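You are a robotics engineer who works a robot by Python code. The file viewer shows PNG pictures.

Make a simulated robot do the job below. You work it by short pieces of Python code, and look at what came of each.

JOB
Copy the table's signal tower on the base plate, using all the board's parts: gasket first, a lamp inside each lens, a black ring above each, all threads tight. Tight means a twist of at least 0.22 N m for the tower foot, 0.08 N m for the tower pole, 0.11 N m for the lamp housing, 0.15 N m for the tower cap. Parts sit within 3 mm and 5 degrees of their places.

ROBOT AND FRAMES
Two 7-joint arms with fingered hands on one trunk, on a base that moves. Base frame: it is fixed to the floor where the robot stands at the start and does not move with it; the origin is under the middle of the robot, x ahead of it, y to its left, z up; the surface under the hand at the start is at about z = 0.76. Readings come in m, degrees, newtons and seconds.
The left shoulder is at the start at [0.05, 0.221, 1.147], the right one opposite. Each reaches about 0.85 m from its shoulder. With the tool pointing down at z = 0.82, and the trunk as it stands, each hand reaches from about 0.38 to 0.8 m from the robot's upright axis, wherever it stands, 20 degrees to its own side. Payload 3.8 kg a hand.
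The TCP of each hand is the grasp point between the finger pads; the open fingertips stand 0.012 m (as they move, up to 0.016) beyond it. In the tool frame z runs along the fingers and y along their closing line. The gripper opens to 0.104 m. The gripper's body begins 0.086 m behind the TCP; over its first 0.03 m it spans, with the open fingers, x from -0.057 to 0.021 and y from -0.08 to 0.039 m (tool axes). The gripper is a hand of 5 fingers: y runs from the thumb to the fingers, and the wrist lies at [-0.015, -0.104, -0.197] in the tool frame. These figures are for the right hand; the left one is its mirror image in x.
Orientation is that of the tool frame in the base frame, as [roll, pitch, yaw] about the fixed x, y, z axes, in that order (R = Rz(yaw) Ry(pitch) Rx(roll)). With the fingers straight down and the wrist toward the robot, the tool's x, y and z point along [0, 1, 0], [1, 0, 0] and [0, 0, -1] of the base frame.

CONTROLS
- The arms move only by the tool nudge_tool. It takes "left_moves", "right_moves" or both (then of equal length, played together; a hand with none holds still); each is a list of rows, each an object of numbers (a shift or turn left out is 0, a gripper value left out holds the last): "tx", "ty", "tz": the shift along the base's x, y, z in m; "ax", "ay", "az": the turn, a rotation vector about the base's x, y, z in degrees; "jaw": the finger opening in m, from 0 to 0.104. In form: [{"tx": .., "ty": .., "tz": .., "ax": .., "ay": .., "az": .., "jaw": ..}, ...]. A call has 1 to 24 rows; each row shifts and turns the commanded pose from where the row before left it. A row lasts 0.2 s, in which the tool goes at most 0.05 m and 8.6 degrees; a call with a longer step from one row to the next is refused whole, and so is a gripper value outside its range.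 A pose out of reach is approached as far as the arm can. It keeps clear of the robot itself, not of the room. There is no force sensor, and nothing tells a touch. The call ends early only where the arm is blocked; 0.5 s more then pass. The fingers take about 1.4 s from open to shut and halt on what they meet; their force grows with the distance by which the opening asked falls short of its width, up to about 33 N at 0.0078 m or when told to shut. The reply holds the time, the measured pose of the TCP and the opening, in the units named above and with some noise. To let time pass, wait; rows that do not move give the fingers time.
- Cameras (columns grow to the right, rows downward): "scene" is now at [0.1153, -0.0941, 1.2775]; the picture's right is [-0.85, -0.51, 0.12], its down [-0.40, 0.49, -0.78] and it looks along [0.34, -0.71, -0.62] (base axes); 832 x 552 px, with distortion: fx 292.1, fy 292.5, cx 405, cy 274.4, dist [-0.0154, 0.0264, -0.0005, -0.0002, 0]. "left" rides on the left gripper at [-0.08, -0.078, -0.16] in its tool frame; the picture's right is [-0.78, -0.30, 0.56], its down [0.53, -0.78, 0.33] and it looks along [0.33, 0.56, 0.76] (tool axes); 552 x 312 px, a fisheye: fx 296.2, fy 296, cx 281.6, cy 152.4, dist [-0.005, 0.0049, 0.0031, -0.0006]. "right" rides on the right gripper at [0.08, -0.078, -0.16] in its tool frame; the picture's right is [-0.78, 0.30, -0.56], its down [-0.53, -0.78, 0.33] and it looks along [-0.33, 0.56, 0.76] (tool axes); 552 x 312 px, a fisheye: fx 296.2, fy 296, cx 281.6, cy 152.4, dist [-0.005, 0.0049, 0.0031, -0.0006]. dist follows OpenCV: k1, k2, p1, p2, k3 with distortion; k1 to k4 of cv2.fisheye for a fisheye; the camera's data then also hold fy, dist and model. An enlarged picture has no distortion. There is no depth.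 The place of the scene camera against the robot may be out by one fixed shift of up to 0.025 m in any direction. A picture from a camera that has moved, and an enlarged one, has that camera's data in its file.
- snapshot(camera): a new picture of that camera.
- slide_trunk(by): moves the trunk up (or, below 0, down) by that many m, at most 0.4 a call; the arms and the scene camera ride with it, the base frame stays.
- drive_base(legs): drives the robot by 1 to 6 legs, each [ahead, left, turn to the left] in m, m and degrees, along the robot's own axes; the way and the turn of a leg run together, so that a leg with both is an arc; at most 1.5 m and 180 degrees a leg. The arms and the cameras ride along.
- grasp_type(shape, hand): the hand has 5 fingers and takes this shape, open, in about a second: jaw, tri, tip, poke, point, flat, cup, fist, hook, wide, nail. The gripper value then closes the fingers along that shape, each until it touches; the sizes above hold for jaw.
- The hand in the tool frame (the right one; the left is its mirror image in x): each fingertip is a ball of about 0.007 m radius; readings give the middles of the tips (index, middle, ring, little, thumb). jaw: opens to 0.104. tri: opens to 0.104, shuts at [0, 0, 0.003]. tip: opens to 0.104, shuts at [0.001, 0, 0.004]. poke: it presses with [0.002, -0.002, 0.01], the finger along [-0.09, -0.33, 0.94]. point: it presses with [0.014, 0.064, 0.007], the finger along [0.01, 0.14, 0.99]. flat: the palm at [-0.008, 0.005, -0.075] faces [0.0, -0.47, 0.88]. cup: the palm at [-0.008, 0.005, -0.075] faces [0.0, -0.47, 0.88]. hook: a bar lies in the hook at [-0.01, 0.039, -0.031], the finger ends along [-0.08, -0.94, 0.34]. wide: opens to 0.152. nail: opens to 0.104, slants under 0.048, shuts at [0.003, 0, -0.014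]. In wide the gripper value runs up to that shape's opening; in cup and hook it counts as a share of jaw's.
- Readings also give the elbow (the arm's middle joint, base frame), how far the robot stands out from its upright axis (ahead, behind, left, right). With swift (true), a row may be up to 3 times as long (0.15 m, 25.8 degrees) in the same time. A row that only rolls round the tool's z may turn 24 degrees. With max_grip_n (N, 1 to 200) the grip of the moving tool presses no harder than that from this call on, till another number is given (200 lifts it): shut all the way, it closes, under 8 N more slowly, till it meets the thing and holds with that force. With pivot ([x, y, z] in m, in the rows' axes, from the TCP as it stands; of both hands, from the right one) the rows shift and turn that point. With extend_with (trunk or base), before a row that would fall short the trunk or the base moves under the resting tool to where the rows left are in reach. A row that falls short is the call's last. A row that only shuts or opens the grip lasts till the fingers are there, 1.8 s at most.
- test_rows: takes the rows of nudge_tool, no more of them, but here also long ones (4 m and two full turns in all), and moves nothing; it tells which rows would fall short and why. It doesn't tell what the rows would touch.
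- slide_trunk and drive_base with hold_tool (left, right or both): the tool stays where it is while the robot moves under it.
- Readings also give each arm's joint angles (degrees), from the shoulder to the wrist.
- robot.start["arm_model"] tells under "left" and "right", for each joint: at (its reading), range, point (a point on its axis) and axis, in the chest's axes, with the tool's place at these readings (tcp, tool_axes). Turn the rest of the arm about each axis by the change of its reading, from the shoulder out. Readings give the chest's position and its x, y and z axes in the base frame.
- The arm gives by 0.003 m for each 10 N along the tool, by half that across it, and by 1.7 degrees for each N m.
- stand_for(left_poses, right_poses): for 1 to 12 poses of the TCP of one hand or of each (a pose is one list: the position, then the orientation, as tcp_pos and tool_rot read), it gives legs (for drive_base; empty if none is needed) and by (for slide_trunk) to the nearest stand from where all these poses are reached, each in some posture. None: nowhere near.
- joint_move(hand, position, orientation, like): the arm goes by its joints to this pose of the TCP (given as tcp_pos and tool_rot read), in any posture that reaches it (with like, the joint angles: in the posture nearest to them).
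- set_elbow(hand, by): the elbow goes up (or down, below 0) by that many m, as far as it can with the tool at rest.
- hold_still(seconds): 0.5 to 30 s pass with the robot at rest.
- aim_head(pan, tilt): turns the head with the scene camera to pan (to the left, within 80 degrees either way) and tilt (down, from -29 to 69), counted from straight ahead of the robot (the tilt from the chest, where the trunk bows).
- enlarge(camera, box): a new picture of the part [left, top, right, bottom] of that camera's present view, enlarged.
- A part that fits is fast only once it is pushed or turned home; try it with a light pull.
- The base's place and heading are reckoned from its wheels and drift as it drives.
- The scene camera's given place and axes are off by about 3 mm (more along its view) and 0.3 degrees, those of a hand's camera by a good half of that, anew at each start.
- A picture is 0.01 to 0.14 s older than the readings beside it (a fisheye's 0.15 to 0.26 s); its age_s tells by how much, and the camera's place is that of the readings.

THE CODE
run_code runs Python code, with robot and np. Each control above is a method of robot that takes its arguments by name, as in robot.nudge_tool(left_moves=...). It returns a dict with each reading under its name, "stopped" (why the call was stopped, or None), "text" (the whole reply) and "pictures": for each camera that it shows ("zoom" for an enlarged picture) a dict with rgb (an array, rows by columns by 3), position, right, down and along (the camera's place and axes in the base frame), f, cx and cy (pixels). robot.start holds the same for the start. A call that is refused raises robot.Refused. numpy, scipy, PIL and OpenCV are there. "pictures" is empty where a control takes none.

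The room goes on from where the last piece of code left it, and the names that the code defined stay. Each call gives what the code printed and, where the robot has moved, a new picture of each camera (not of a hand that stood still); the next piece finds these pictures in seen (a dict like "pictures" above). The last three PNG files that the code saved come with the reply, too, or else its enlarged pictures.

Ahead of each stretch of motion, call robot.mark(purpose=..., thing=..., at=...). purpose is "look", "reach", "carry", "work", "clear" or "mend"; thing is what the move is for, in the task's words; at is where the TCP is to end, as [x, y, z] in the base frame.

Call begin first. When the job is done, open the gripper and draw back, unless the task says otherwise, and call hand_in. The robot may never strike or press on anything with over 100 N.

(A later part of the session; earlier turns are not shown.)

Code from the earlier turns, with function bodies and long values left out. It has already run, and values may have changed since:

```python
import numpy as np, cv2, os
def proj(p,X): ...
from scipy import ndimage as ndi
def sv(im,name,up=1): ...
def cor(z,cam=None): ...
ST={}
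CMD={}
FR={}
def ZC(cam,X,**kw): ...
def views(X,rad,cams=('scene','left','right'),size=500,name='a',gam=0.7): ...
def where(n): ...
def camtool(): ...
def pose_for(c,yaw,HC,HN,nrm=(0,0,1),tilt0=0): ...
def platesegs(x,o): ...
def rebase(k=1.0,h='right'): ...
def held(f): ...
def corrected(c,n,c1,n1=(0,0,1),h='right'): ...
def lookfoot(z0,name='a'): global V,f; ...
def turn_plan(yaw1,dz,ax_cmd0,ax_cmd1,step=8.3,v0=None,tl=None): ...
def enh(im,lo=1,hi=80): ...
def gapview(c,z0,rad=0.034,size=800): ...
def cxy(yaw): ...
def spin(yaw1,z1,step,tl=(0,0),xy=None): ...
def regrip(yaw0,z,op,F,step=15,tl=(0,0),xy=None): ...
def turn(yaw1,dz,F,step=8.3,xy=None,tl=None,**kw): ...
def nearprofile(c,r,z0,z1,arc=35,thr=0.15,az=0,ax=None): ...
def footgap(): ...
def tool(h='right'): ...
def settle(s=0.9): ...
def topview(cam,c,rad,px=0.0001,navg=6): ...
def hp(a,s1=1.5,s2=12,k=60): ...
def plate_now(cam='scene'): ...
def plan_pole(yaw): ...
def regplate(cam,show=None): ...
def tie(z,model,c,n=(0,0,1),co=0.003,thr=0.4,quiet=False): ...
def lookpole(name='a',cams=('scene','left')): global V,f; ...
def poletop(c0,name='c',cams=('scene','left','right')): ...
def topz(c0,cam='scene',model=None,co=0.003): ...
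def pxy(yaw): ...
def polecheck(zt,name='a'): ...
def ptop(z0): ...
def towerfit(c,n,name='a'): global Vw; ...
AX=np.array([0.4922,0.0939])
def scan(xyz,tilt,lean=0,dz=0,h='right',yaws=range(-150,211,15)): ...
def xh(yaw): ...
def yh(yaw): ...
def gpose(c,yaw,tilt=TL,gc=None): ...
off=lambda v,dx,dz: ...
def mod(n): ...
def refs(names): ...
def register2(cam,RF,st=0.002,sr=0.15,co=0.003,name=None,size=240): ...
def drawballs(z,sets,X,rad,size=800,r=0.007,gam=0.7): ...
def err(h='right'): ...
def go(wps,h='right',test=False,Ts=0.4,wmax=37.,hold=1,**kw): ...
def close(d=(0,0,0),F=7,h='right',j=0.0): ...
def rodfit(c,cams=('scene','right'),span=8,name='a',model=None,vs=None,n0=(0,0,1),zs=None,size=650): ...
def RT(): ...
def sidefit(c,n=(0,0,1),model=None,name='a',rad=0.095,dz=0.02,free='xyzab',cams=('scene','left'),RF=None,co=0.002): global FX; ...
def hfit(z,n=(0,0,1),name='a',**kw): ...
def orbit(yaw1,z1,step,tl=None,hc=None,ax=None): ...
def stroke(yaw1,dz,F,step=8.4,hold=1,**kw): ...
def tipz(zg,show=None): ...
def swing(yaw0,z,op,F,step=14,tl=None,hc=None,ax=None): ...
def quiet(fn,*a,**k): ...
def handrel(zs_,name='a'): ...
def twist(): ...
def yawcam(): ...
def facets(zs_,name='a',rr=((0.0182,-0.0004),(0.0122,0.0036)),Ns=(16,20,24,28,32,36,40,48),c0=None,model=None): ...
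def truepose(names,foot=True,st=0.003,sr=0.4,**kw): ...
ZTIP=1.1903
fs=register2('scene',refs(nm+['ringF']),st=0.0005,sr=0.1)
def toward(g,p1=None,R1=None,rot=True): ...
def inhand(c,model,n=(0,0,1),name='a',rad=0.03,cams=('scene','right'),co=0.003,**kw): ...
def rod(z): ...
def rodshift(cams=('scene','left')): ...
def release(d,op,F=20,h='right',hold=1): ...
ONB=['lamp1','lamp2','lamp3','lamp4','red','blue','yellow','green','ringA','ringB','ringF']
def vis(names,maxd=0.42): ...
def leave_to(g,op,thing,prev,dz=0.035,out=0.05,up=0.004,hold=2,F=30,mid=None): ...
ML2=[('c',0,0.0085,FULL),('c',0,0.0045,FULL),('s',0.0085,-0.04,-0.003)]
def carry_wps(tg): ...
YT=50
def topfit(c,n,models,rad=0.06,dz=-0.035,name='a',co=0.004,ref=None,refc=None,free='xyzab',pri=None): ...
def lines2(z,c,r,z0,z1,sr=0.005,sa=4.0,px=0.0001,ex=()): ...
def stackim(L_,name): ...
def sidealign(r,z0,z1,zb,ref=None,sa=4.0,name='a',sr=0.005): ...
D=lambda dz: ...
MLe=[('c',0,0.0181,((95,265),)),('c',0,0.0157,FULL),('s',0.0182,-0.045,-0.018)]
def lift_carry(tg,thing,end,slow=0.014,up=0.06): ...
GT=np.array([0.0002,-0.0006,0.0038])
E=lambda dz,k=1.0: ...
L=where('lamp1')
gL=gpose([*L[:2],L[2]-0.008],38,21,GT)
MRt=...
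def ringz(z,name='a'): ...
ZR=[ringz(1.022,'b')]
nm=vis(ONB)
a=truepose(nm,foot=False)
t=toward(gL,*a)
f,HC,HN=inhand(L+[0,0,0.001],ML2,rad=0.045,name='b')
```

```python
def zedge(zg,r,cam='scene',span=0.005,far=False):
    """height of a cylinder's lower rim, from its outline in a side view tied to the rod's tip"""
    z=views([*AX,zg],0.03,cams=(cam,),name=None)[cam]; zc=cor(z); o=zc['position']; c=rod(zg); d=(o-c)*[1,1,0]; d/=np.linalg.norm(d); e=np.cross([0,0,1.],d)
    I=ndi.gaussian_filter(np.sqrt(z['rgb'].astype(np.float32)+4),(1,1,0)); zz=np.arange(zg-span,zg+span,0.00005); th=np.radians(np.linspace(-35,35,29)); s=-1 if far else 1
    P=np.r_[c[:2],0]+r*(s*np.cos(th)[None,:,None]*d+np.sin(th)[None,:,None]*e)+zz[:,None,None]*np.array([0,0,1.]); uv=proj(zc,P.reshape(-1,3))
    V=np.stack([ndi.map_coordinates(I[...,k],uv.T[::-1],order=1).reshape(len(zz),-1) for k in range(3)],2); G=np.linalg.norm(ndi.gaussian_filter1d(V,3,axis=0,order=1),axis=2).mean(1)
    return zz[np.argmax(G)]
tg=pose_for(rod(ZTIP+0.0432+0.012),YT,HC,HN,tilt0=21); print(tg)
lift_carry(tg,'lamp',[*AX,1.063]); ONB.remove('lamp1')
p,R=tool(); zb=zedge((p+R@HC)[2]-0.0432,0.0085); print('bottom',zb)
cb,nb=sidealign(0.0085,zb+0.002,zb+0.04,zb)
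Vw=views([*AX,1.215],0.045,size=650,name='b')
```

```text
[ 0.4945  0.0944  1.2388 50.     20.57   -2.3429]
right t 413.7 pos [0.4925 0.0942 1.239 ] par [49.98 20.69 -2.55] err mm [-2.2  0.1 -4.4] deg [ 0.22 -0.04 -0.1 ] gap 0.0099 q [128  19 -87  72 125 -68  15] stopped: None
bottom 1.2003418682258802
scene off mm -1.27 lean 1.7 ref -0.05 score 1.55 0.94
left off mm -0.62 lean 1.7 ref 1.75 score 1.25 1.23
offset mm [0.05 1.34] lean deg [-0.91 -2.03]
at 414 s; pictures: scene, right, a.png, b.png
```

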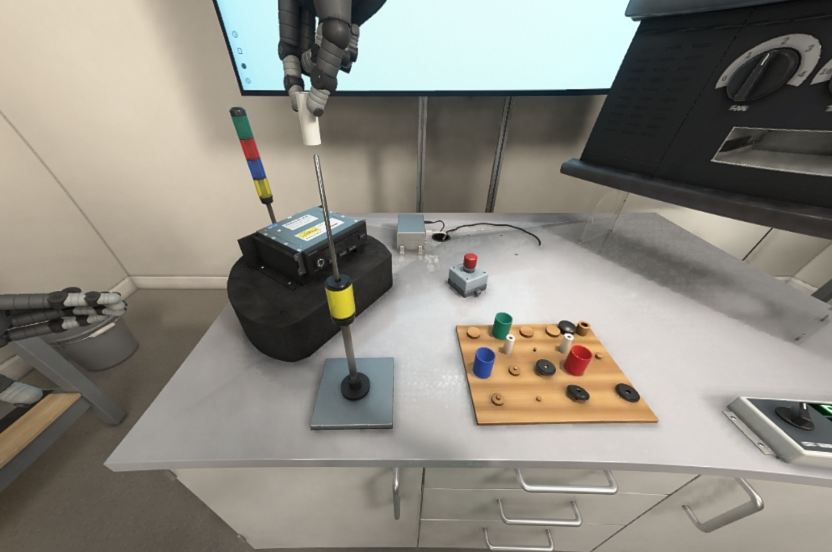

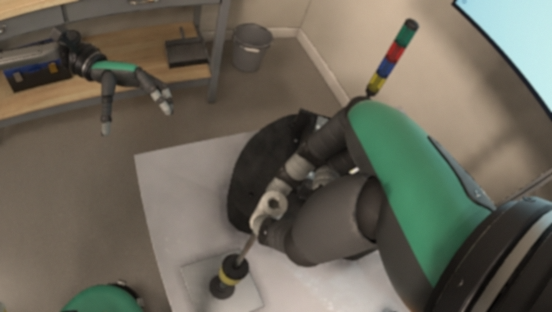

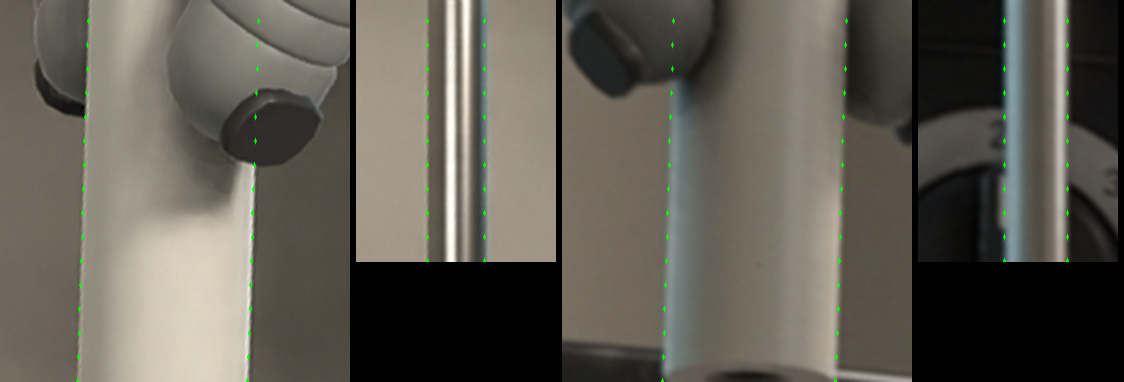

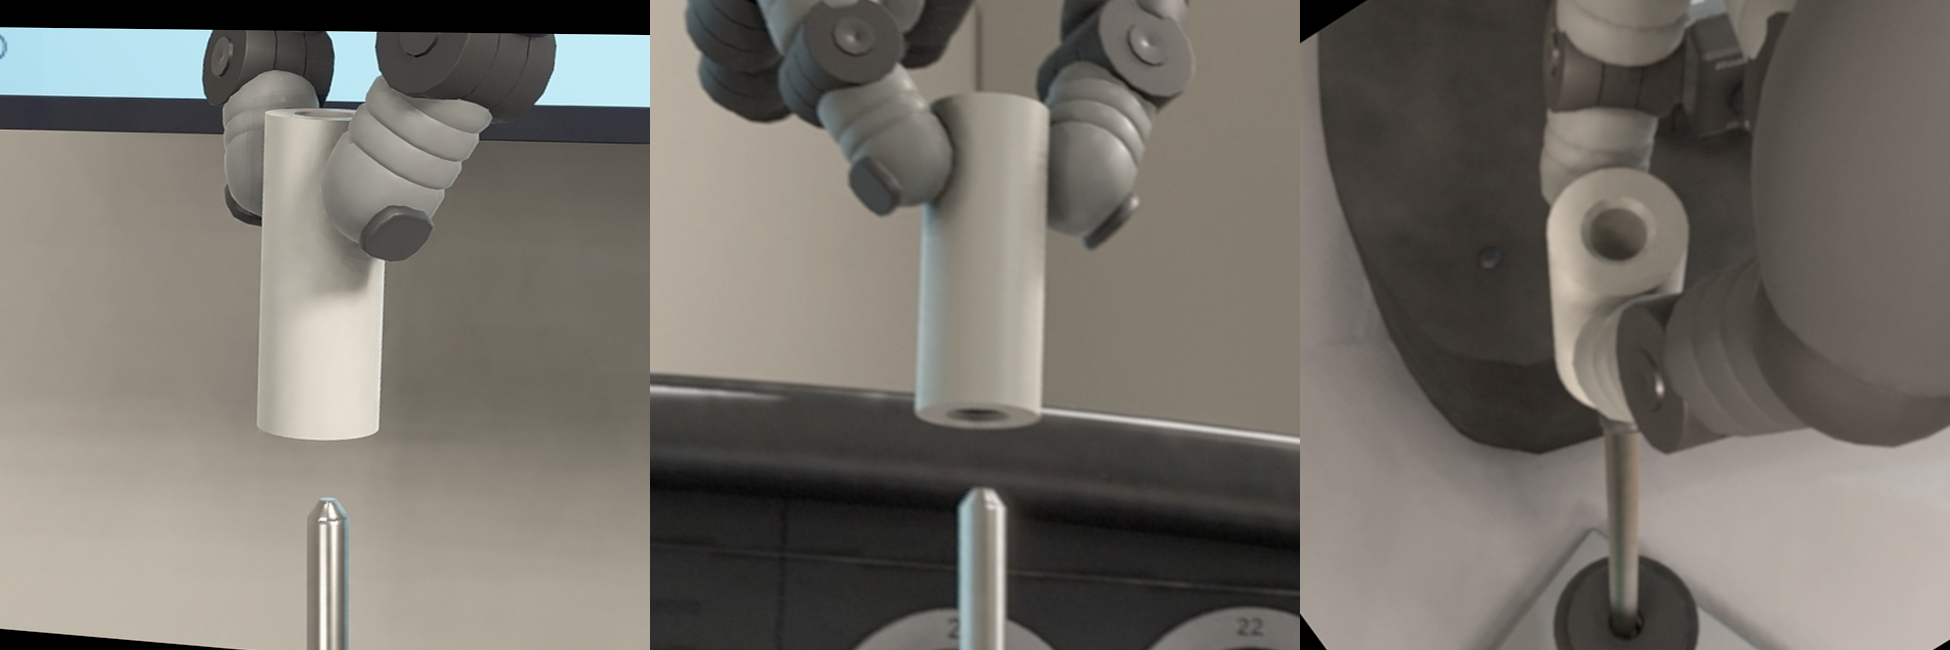

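```python
def thread_lamp(cb,nb,zseat):
    global t
    zb=cb[2]; t=corrected(cb,nb,rod(zb)); d=zseat+0.001-zb; g0=-(zb-ZTIP)
    w=[(E(g0+0.006),0.06,None),(E(g0-0.012),0.1,None),(E(max(g0-0.05,d+0.012)),0.22,None)]
    if d+0.012<g0-0.05: w.append((E(d+0.012),0.4,None))
    go(w+[(E(d),0.1,None)],hold=2)
thread_lamp(cb,nb,ZR[-1]+0.0032)
rodshift(); Vw=views([*AX,ZR[-1]+0.024],0.04,size=650,name='b',cams=('scene','left'))
```

```text
right t 419.2 pos [0.494  0.0936 1.0656] par [49.14 19.82 -0.32] err mm [-1.6 -1.  -4.4] deg [ 0.1  -0.25 -0.16] gap 0.0114 q [116  26 -96  90 114 -51  18] stopped: None
rod top aside mm {'scene': 0.24, 'left': 0.27}
at 419 s; pictures: scene, right, b.png
```

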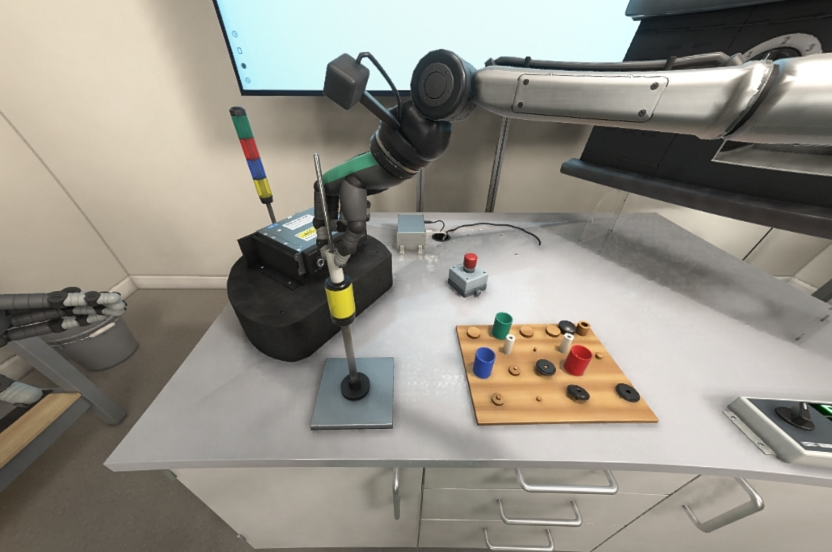

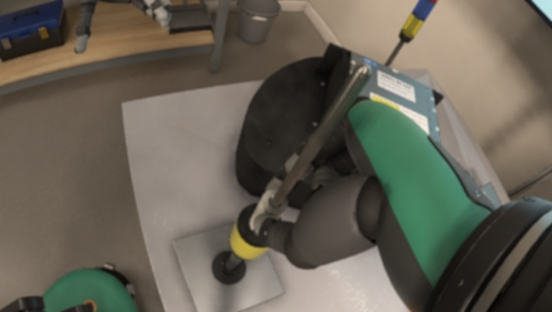

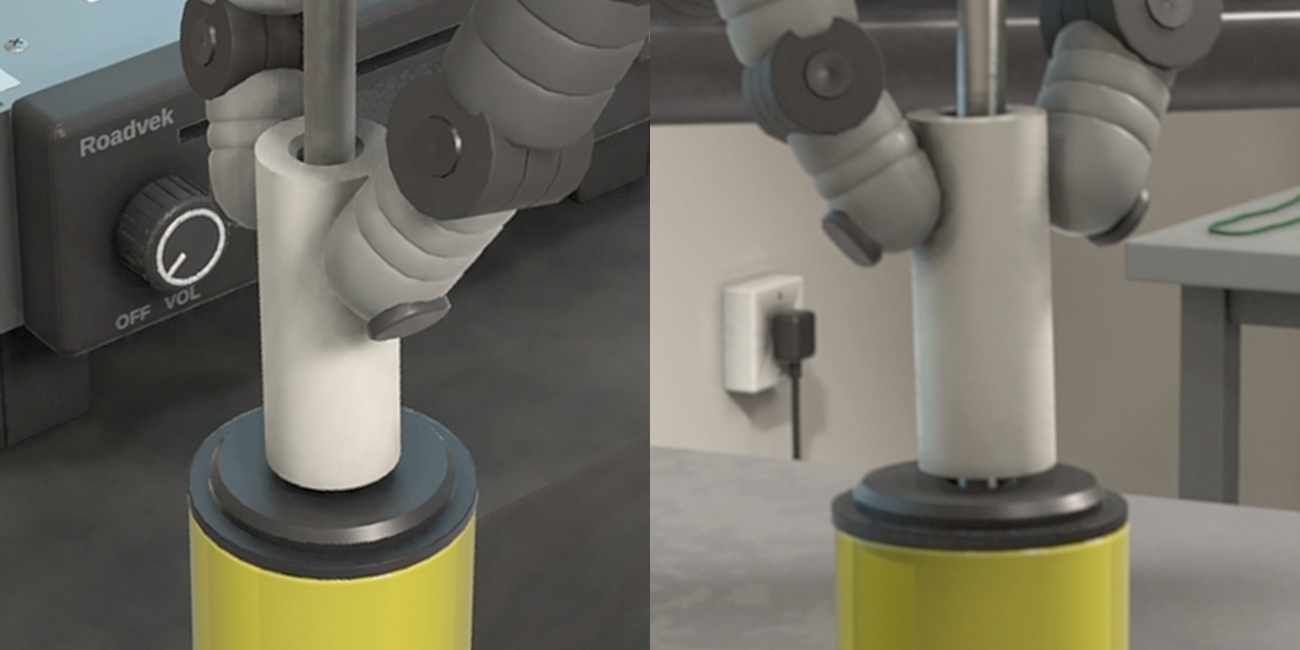

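```python
release((0,0,-0.0018),0.032,F=8,hold=0)
Vw=views([*AX,ZR[-1]+0.024],0.04,size=650,name='b',cams=('scene','left'))
L=where('blue'); gL=gpose([*L[:2],L[2]-0.009],40,21,GT)
leave_to(gL,0.05,'blue lens','lamp')
nm=vis(ONB); print(nm); a=truepose(nm,foot=True); print('to go',(gL[:3]-a[0])*1e3)
Vw=views(L+[0,0,0.01],0.07,cams=('scene','right'),size=800)
```

```text
right t 421.1 pos [0.4943 0.0942 1.0656] par [49.19 19.76 -0.29] err mm [-1.3 -0.4 -2.7] deg [ 0.04 -0.28 -0.1 ] gap 0.0332 q [116  26 -96  90 114 -51  18] stopped: None
right t 424.4 pos [ 0.5334 -0.1522  0.8485] par [40.24 21.03 -0.24] err mm [-0.3  0.6 -3.5] deg [ 0.17 -0.15  0.16] gap 0.0489 q [  92   56 -102   91  117  -40  -15] stopped: None
['blue']
reg right [-2.97 -1.71 -2.43] [ 0.07 -0.02  0.03] [(103, 0.06), (108, 0.04)]
true [ 0.5304 -0.1539  0.8461] -CMD mm [-3.29 -1.14 -5.98] deg [ 0.234 -0.175  0.184]
to go [  1.7877   1.9372 -32.1769]
at 424 s; pictures: scene, right, b.png, a.png
```

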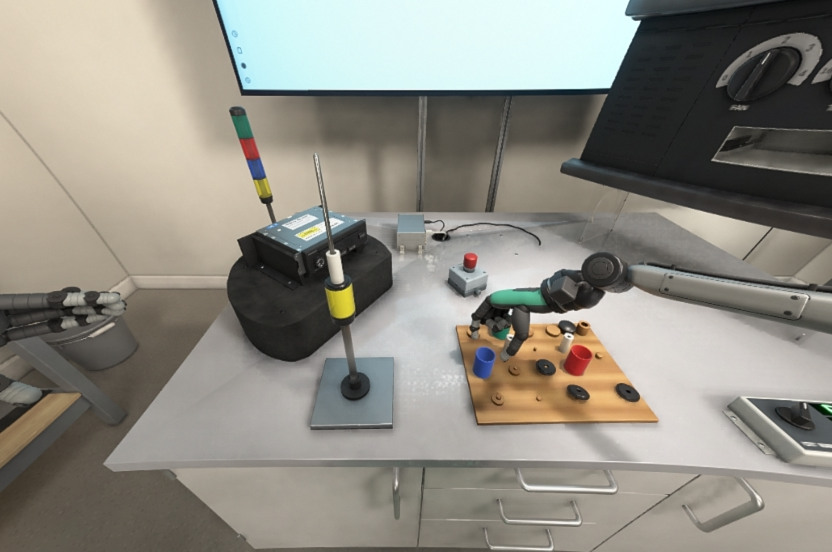

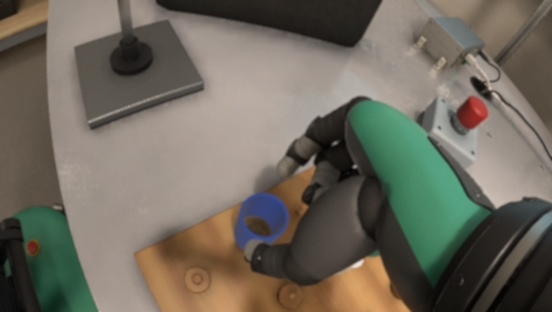

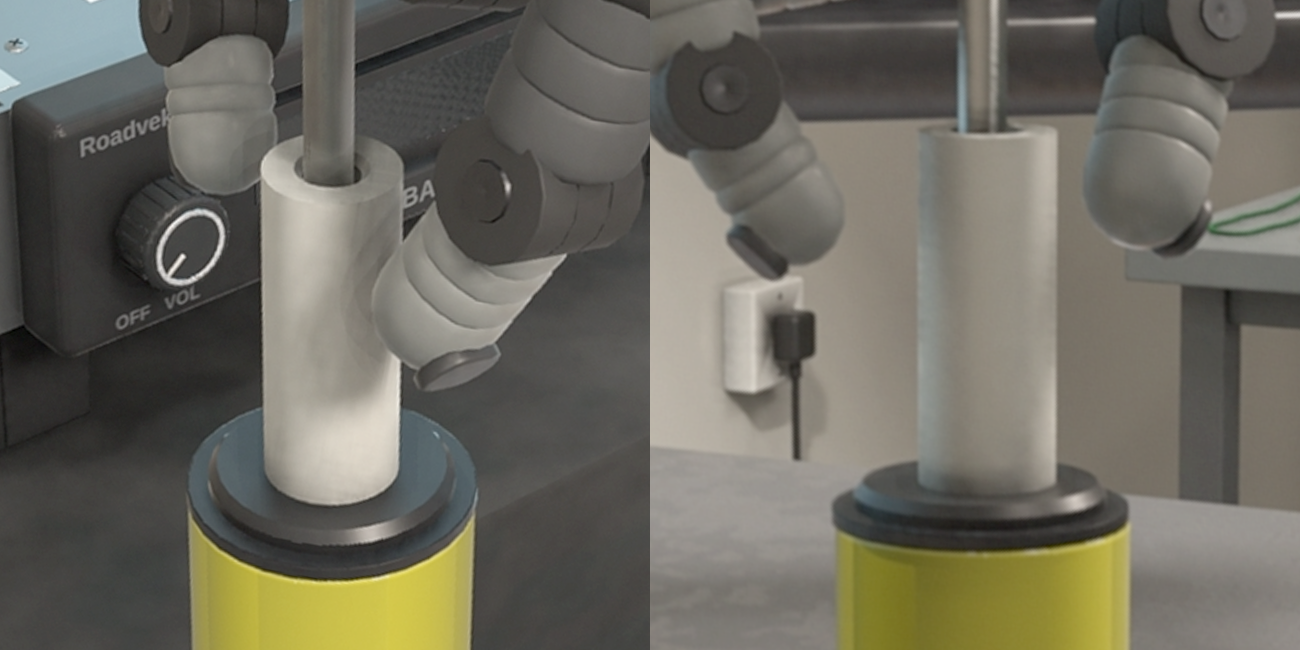

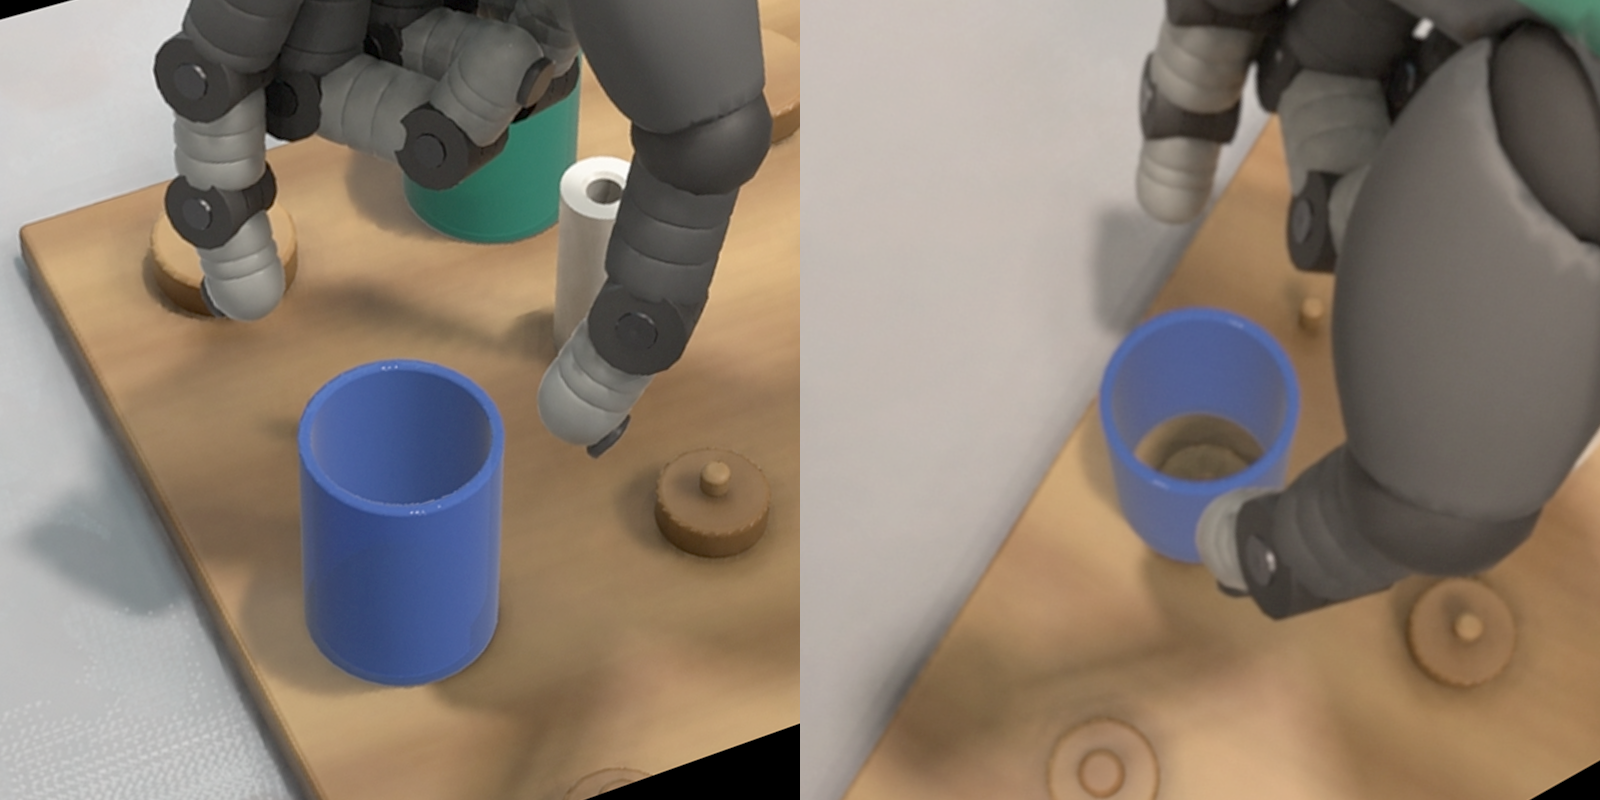

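```python
FR.clear(); a=truepose(['blue'],foot=True); print(tool()[0])
TT=np.array([[0.0002,0.0315,0.0035],[0.0002,-0.032,0.0033]]); p,R=tool()
z=ZC('scene',L+[0,0,0.025],half=50)
sv(drawballs(fs(z),[(p+TT@R.T,(255,0,0)),(a[0]+TT@a[1].T,(0,255,0))],L+[0,0,0.02],0.05),'a'); print(ST['right_fingertips'])
```

```text
reg right [-2.97 -1.71 -2.43] [ 0.07 -0.02  0.02] [(103, 0.07), (108, 0.04)]
true [ 0.5304 -0.1539  0.8461] -CMD mm [-3.29 -1.14 -5.98] deg [ 0.234 -0.177  0.182]
[ 0.5334 -0.1522  0.8485]
[[0.0001, 0.0325, 0.0037], [-0.0084, -0.0047, -0.0473], [-0.0249, -0.0073, -0.0561], [-0.0365, -0.0087, -0.0615], [-0.0001, -0.0324, 0.0032]]
at 424 s; pictures: a.png
```

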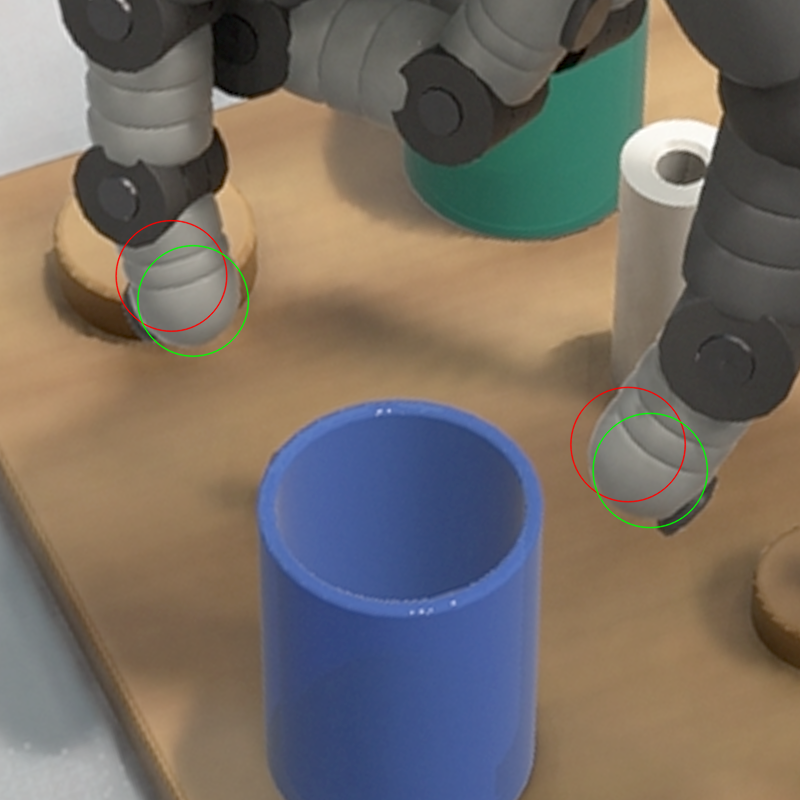

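```python
t=toward(gL,0.75*a[0]+0.25*p,a[1])
go([(t,0.25,None)],hold=0)
close(F=4)
f,HC,HN=inhand(L+[0,0,0.002],MLe,rad=0.05,name='b')
```

```text
right t 425.9 pos [ 0.5314 -0.1522  0.8148] par [40.19 20.97 -0.19] err mm [-3.3 -1.  -4.5] deg [ 0.25 -0.28  0.25] gap 0.0489 q [  88   54 -101   89  117  -37  -18] stopped: None
right t 427.4 pos [ 0.5309 -0.1531  0.8155] par [40.18 21.04 -0.19] err mm [-3.9 -1.9 -3.7] deg [ 0.31 -0.24  0.24] gap 0.0319 q [  88   55 -101   88  118  -37  -18] stopped: None
[[-0.0004  0.022   0.0034]
 [-0.008  -0.0041 -0.0508]
 [-0.0007 -0.0247  0.003 ]] [0.8123 0.8601 0.8124]
fit [ 0.5273 -0.1512  0.8228] lean deg [-0.14  0.2 ] scene n151 r0.06 d[-0.1  0.1 -0.1] | right n163 r0.08 d[ 0.9 -0.6  0.6]
in hand [ 5.34 -1.15 -6.38] [ 0.3629  0.0034 -0.9318]
at 427 s; pictures: scene, right, b.png
```

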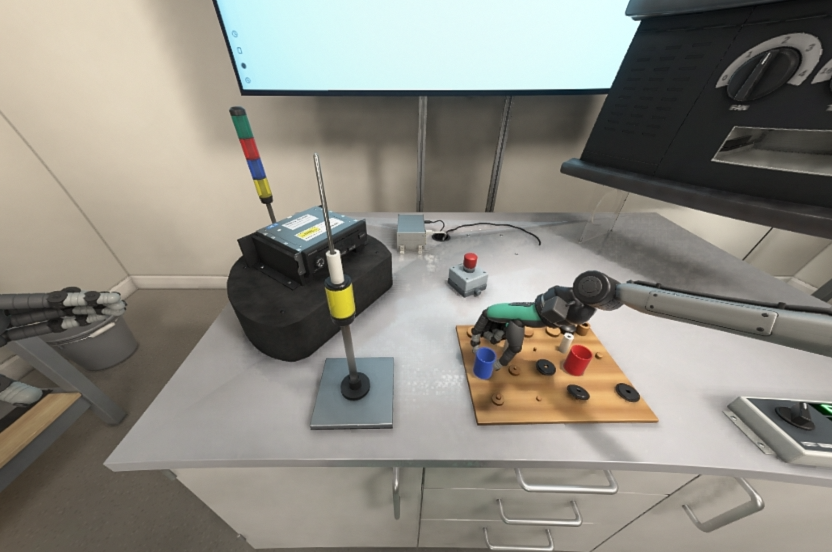

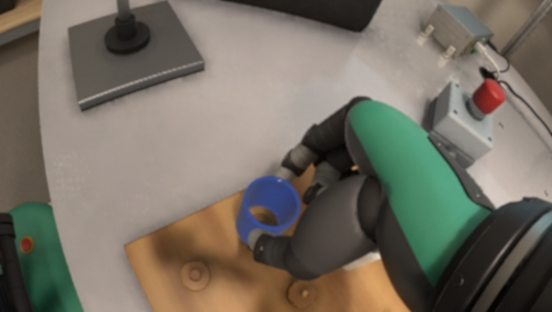

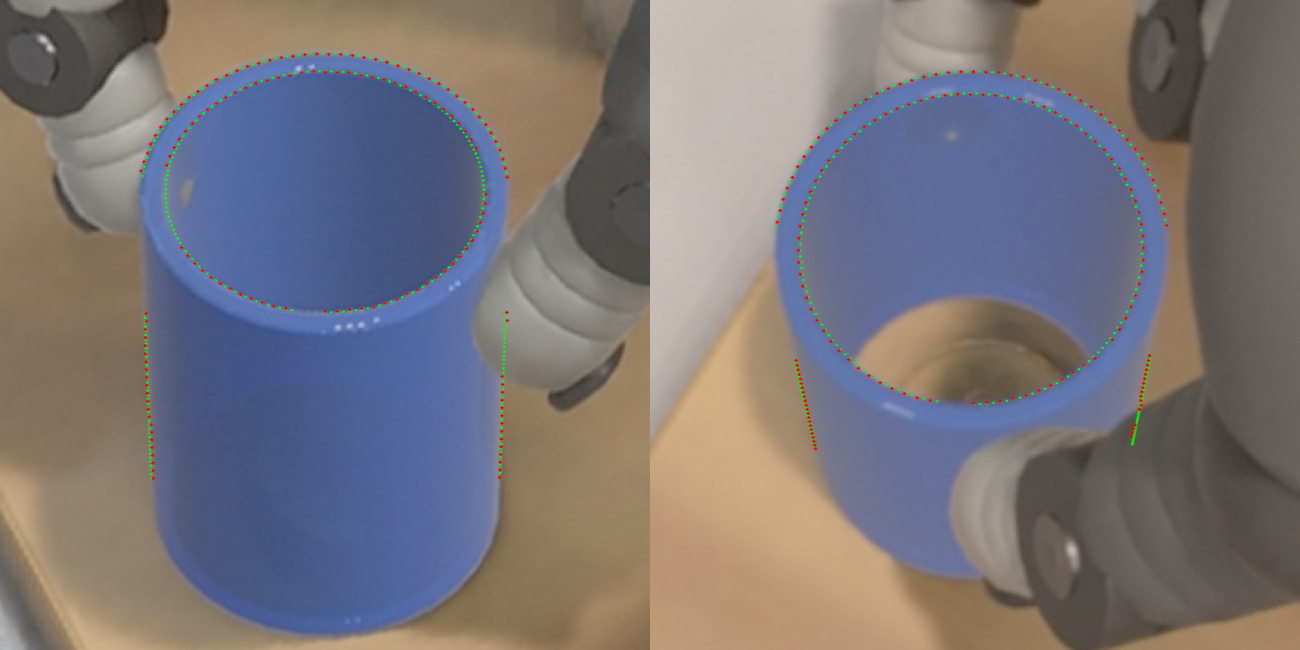

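```python
LH=0.0497
tg=pose_for(rod(ZTIP+LH+0.012),YT,HC,HN,tilt0=21); print(tg)
lift_carry(tg,'blue lens',[*AX,1.064],slow=0.016); ONB.remove('blue')
p,R=tool(); zb=zedge((p+R@HC)[2]-LH,0.0182); print('bottom',zb); cb,nb=sidealign(0.0182,zb+0.002,zb+0.03,zb,sr=0.007)
Vw=views([*AX,1.22],0.05,size=650,name='b')
```

```text
[ 0.4959  0.0931  1.2441 50.     21.279  -0.2094]
right t 432.2 pos [0.4941 0.0923 1.2435] par [50.12 21.6  -0.51] err mm [-2.1 -0.5 -4.4] deg [0.42 0.06 0.01] gap 0.0317 q [126  17 -85  68 125 -72  14] stopped: None
bottom 1.1997218287676328
scene off mm -0.2 lean 0.35 ref 0.15 score 1.86 0.97
left off mm -0.02 lean 1.7 ref 1.35 score 1.22 1.27
offset mm [-0.06  0.19] lean deg [-1.5 -0.8]
at 432 s; pictures: scene, right, a.png, b.png
```

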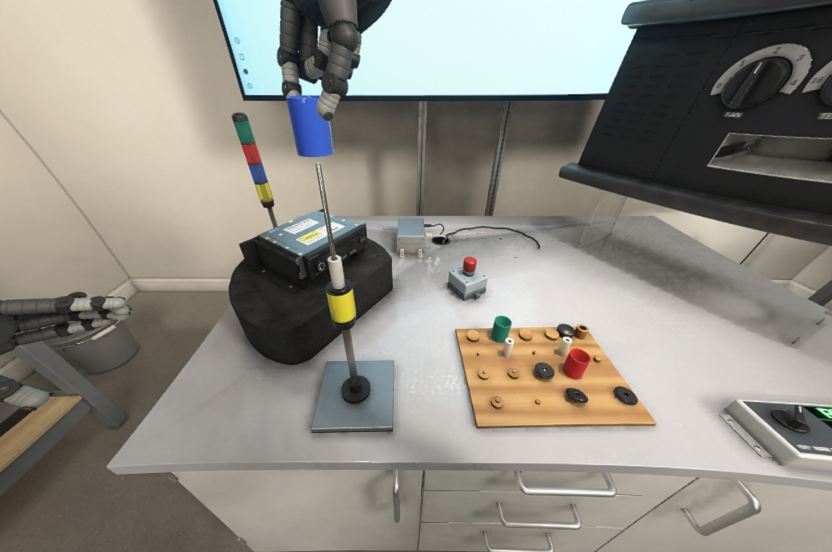

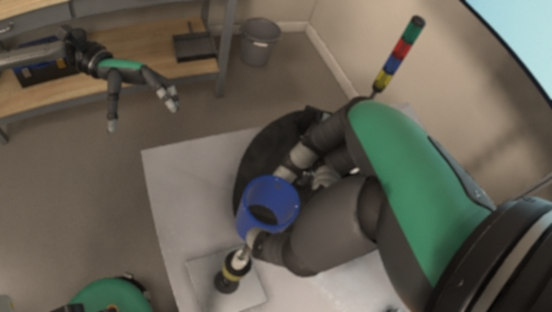

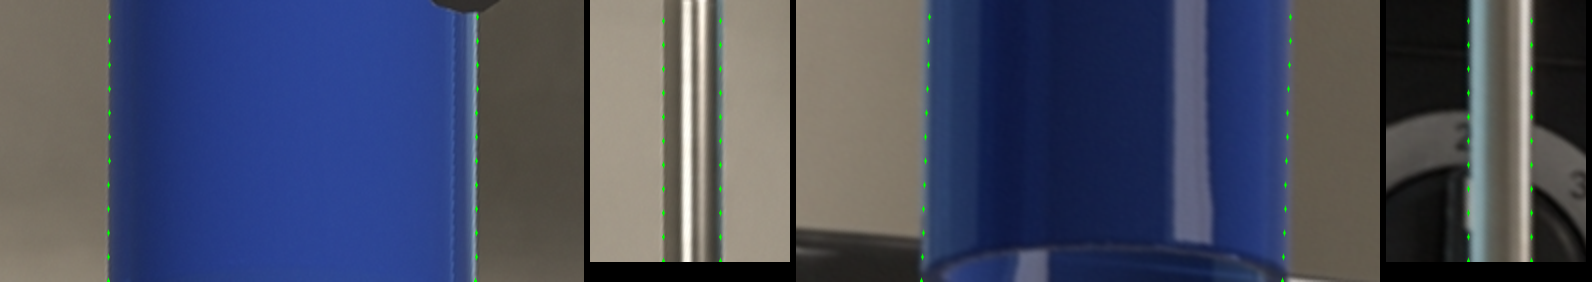

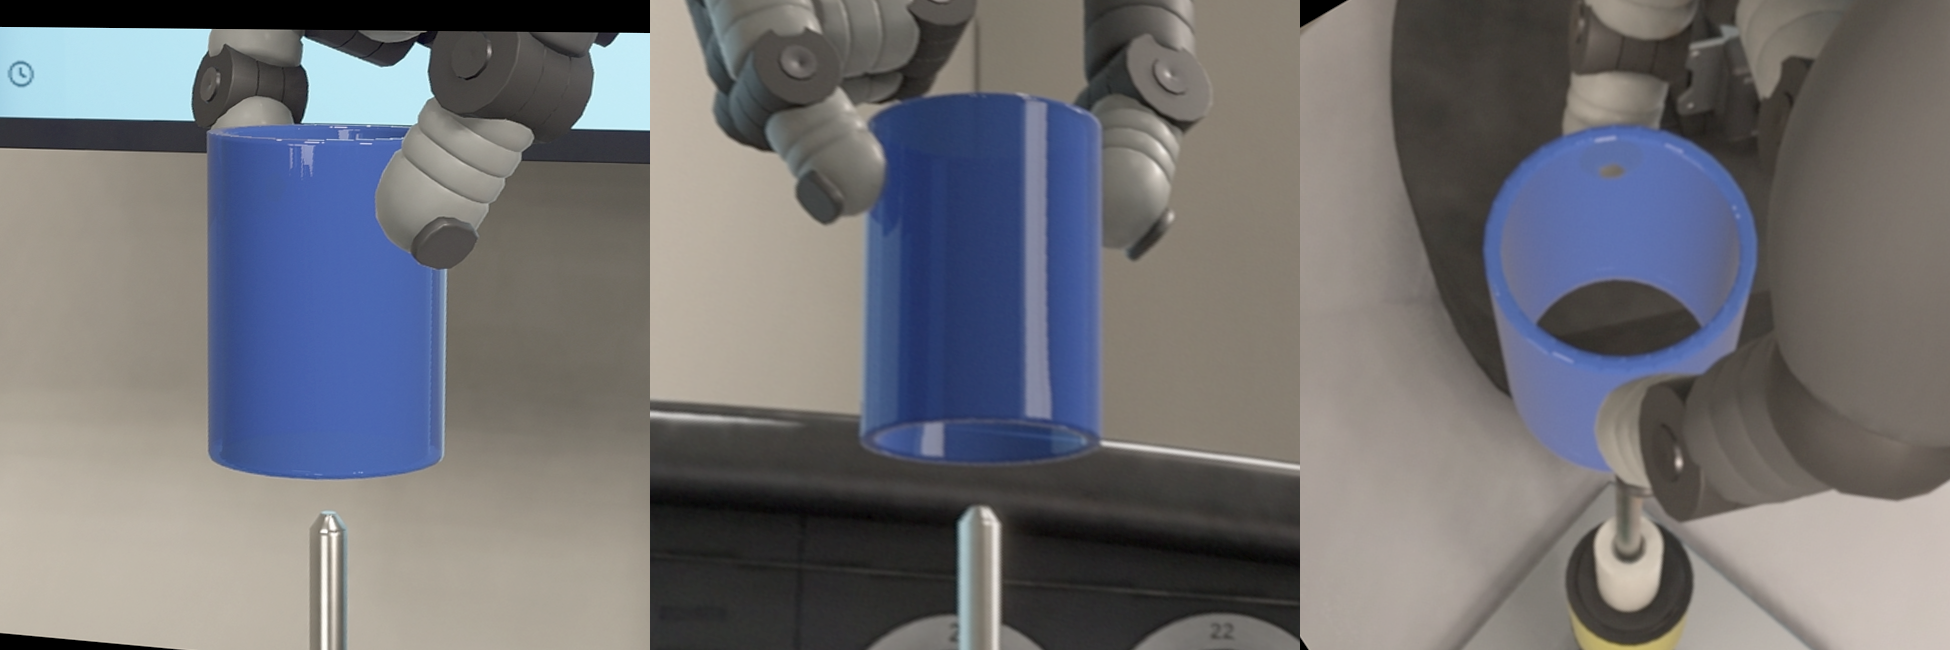

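```python
def lower_lens(cb,nb,zs):
    global t
    zb=cb[2]; t=corrected(cb,nb*[0.85,0.85,1],np.r_[rod(zs)[:2],zb]); d=zs+0.006-zb
    w=[(E(max(-0.02,d+0.012)),0.25,None)]
    if d+0.045<-0.02: w.append((E(d+0.045),0.65,None))
    go(w+[(E(d+0.012),0.35,None),(E(d),0.12,None)],hold=2)
    zb=zs+0.006; cb,nb=sidealign(0.0182,zb+0.005,zb+0.028,zb,ref=(0.0182,zs-0.03,zs-0.005))
    views([*AX,zs+0.02],0.04,size=700,name='b',cams=('scene','left')); return cb,nb
cb,nb=lower_lens(cb,nb,ZR[-1])
```

```text
right t 435.4 pos [0.4955 0.0932 1.0726] par [49.58 21.9   0.91] err mm [-1.9 -0.4 -4.3] deg [ 0.29 -0.13 -0.01] gap 0.0318 q [113  25 -94  87 116 -54  16] stopped: None
scene off mm -1.66 lean 0.2 ref 0.7 score 1.56 1.83
left off mm 1.18 lean -2.2 ref 1.7 score 1.43 1.63
offset mm [-1.89  1.18] lean deg [2.23 0.43]
at 435 s; pictures: scene, right, b.png
```

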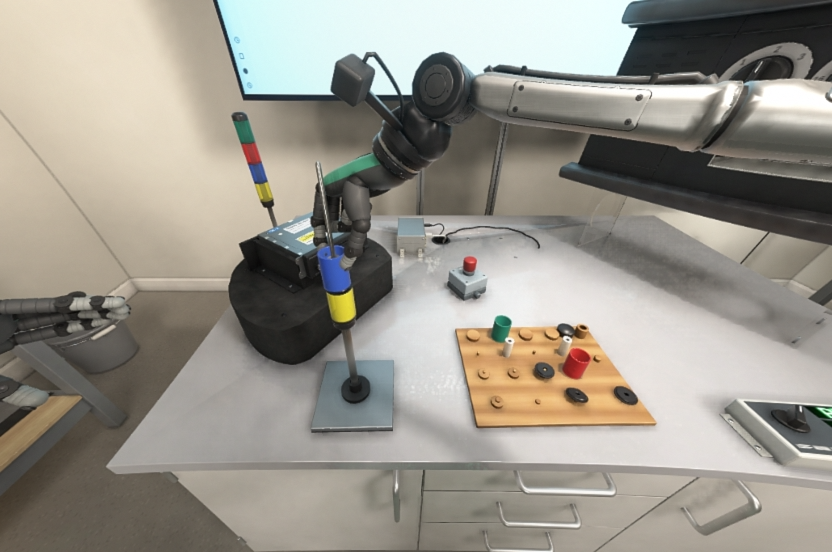

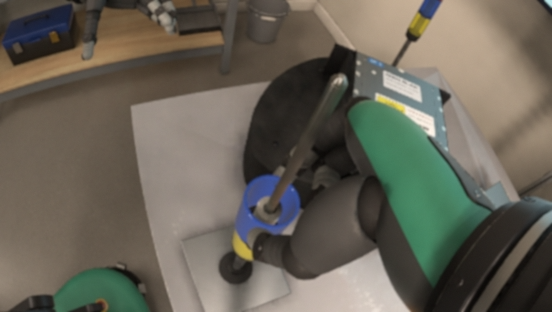

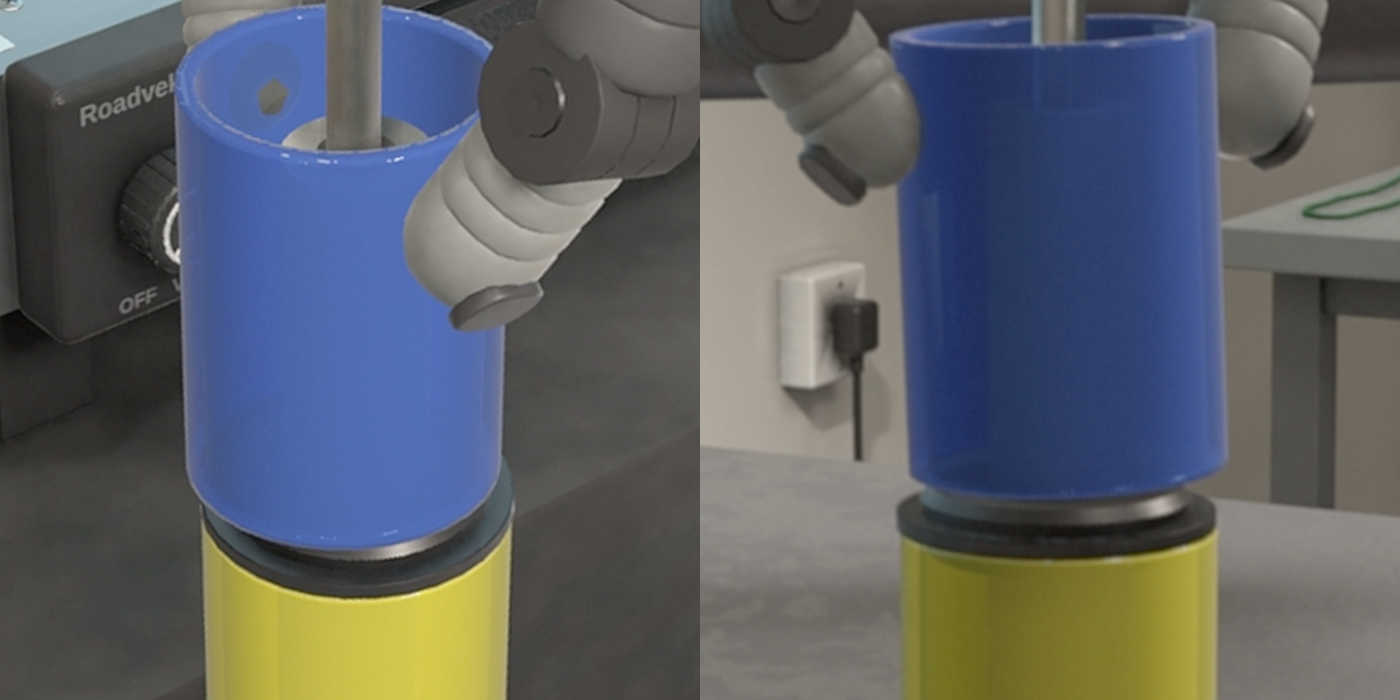

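```python
zs=ZR[-1]; t=corrected(cb,nb*[0.85,0.85,1],rod(cb[2]))
go([(D(-0.0012),0.05,None)],hold=2)
zb=zs+0.0045; cb,nb=sidealign(0.0182,zb+0.005,zb+0.028,zb,ref=(0.0182,zs-0.03,zs-0.005))
Vw=views([*AX,zs+0.02],0.04,size=700,name='b',cams=('scene','left'))
```

```text
right t 437.1 pos [0.4949 0.0922 1.0701] par [49.97 20.64 -0.26] err mm [-2.9  0.1 -5.7] deg [-0.07  0.1  -0.04] gap 0.0317 q [113  26 -94  88 114 -52  16] stopped: None
scene off mm 1.05 lean -0.7 ref 0.7 score 1.56 1.84
left off mm -0.31 lean 0.05 ref 1.6 score 1.41 1.62
offset mm [ 0.77 -0.87] lean deg [-0.36  0.63]
at 437 s; pictures: scene, b.png
```

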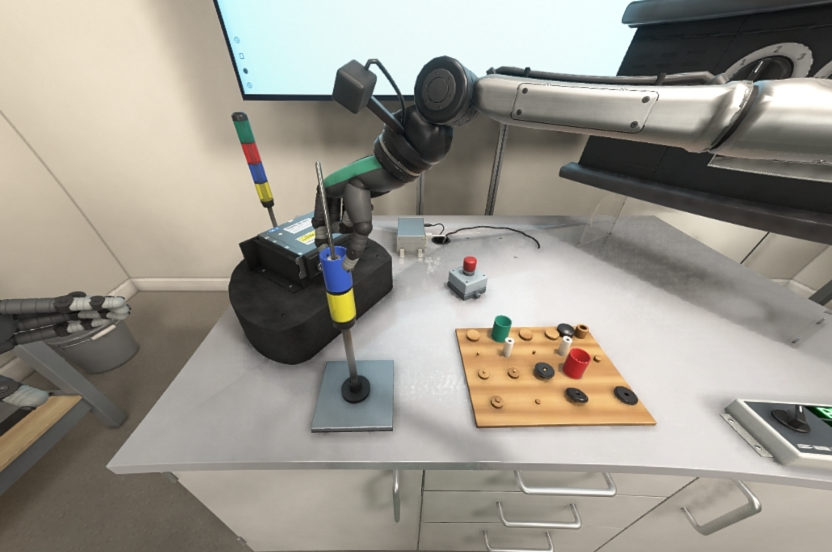

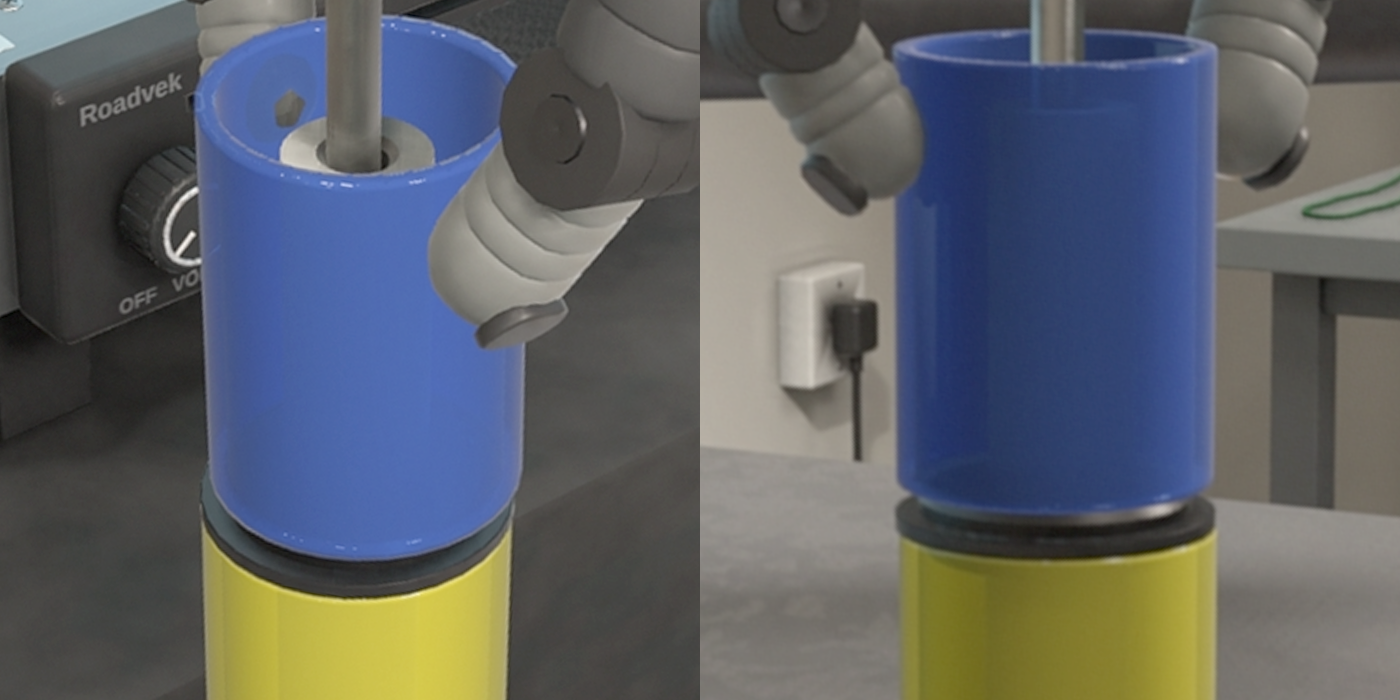

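```python
t=CMD['right'][:6]+np.r_[-0.7*(cb-rod(cb[2]))[:2],0,0,0,0]
go([(D(-0.0005),0.04,None),(D(-0.0044),0.04,None)],hold=2)
Vw=views([*AX,zs+0.02],0.04,size=700,name='b',cams=('scene','left')); rodshift()
```

```text
right t 438.6 pos [0.4953 0.092  1.0663] par [49.96 20.57 -0.32] err mm [-1.9 -0.8 -5.2] deg [-0.06  0.01 -0.07] gap 0.0317 q [113  26 -94  88 114 -52  16] stopped: None
rod top aside mm {'scene': 0.14, 'left': 0.52}
at 439 s; pictures: scene, right, b.png
```

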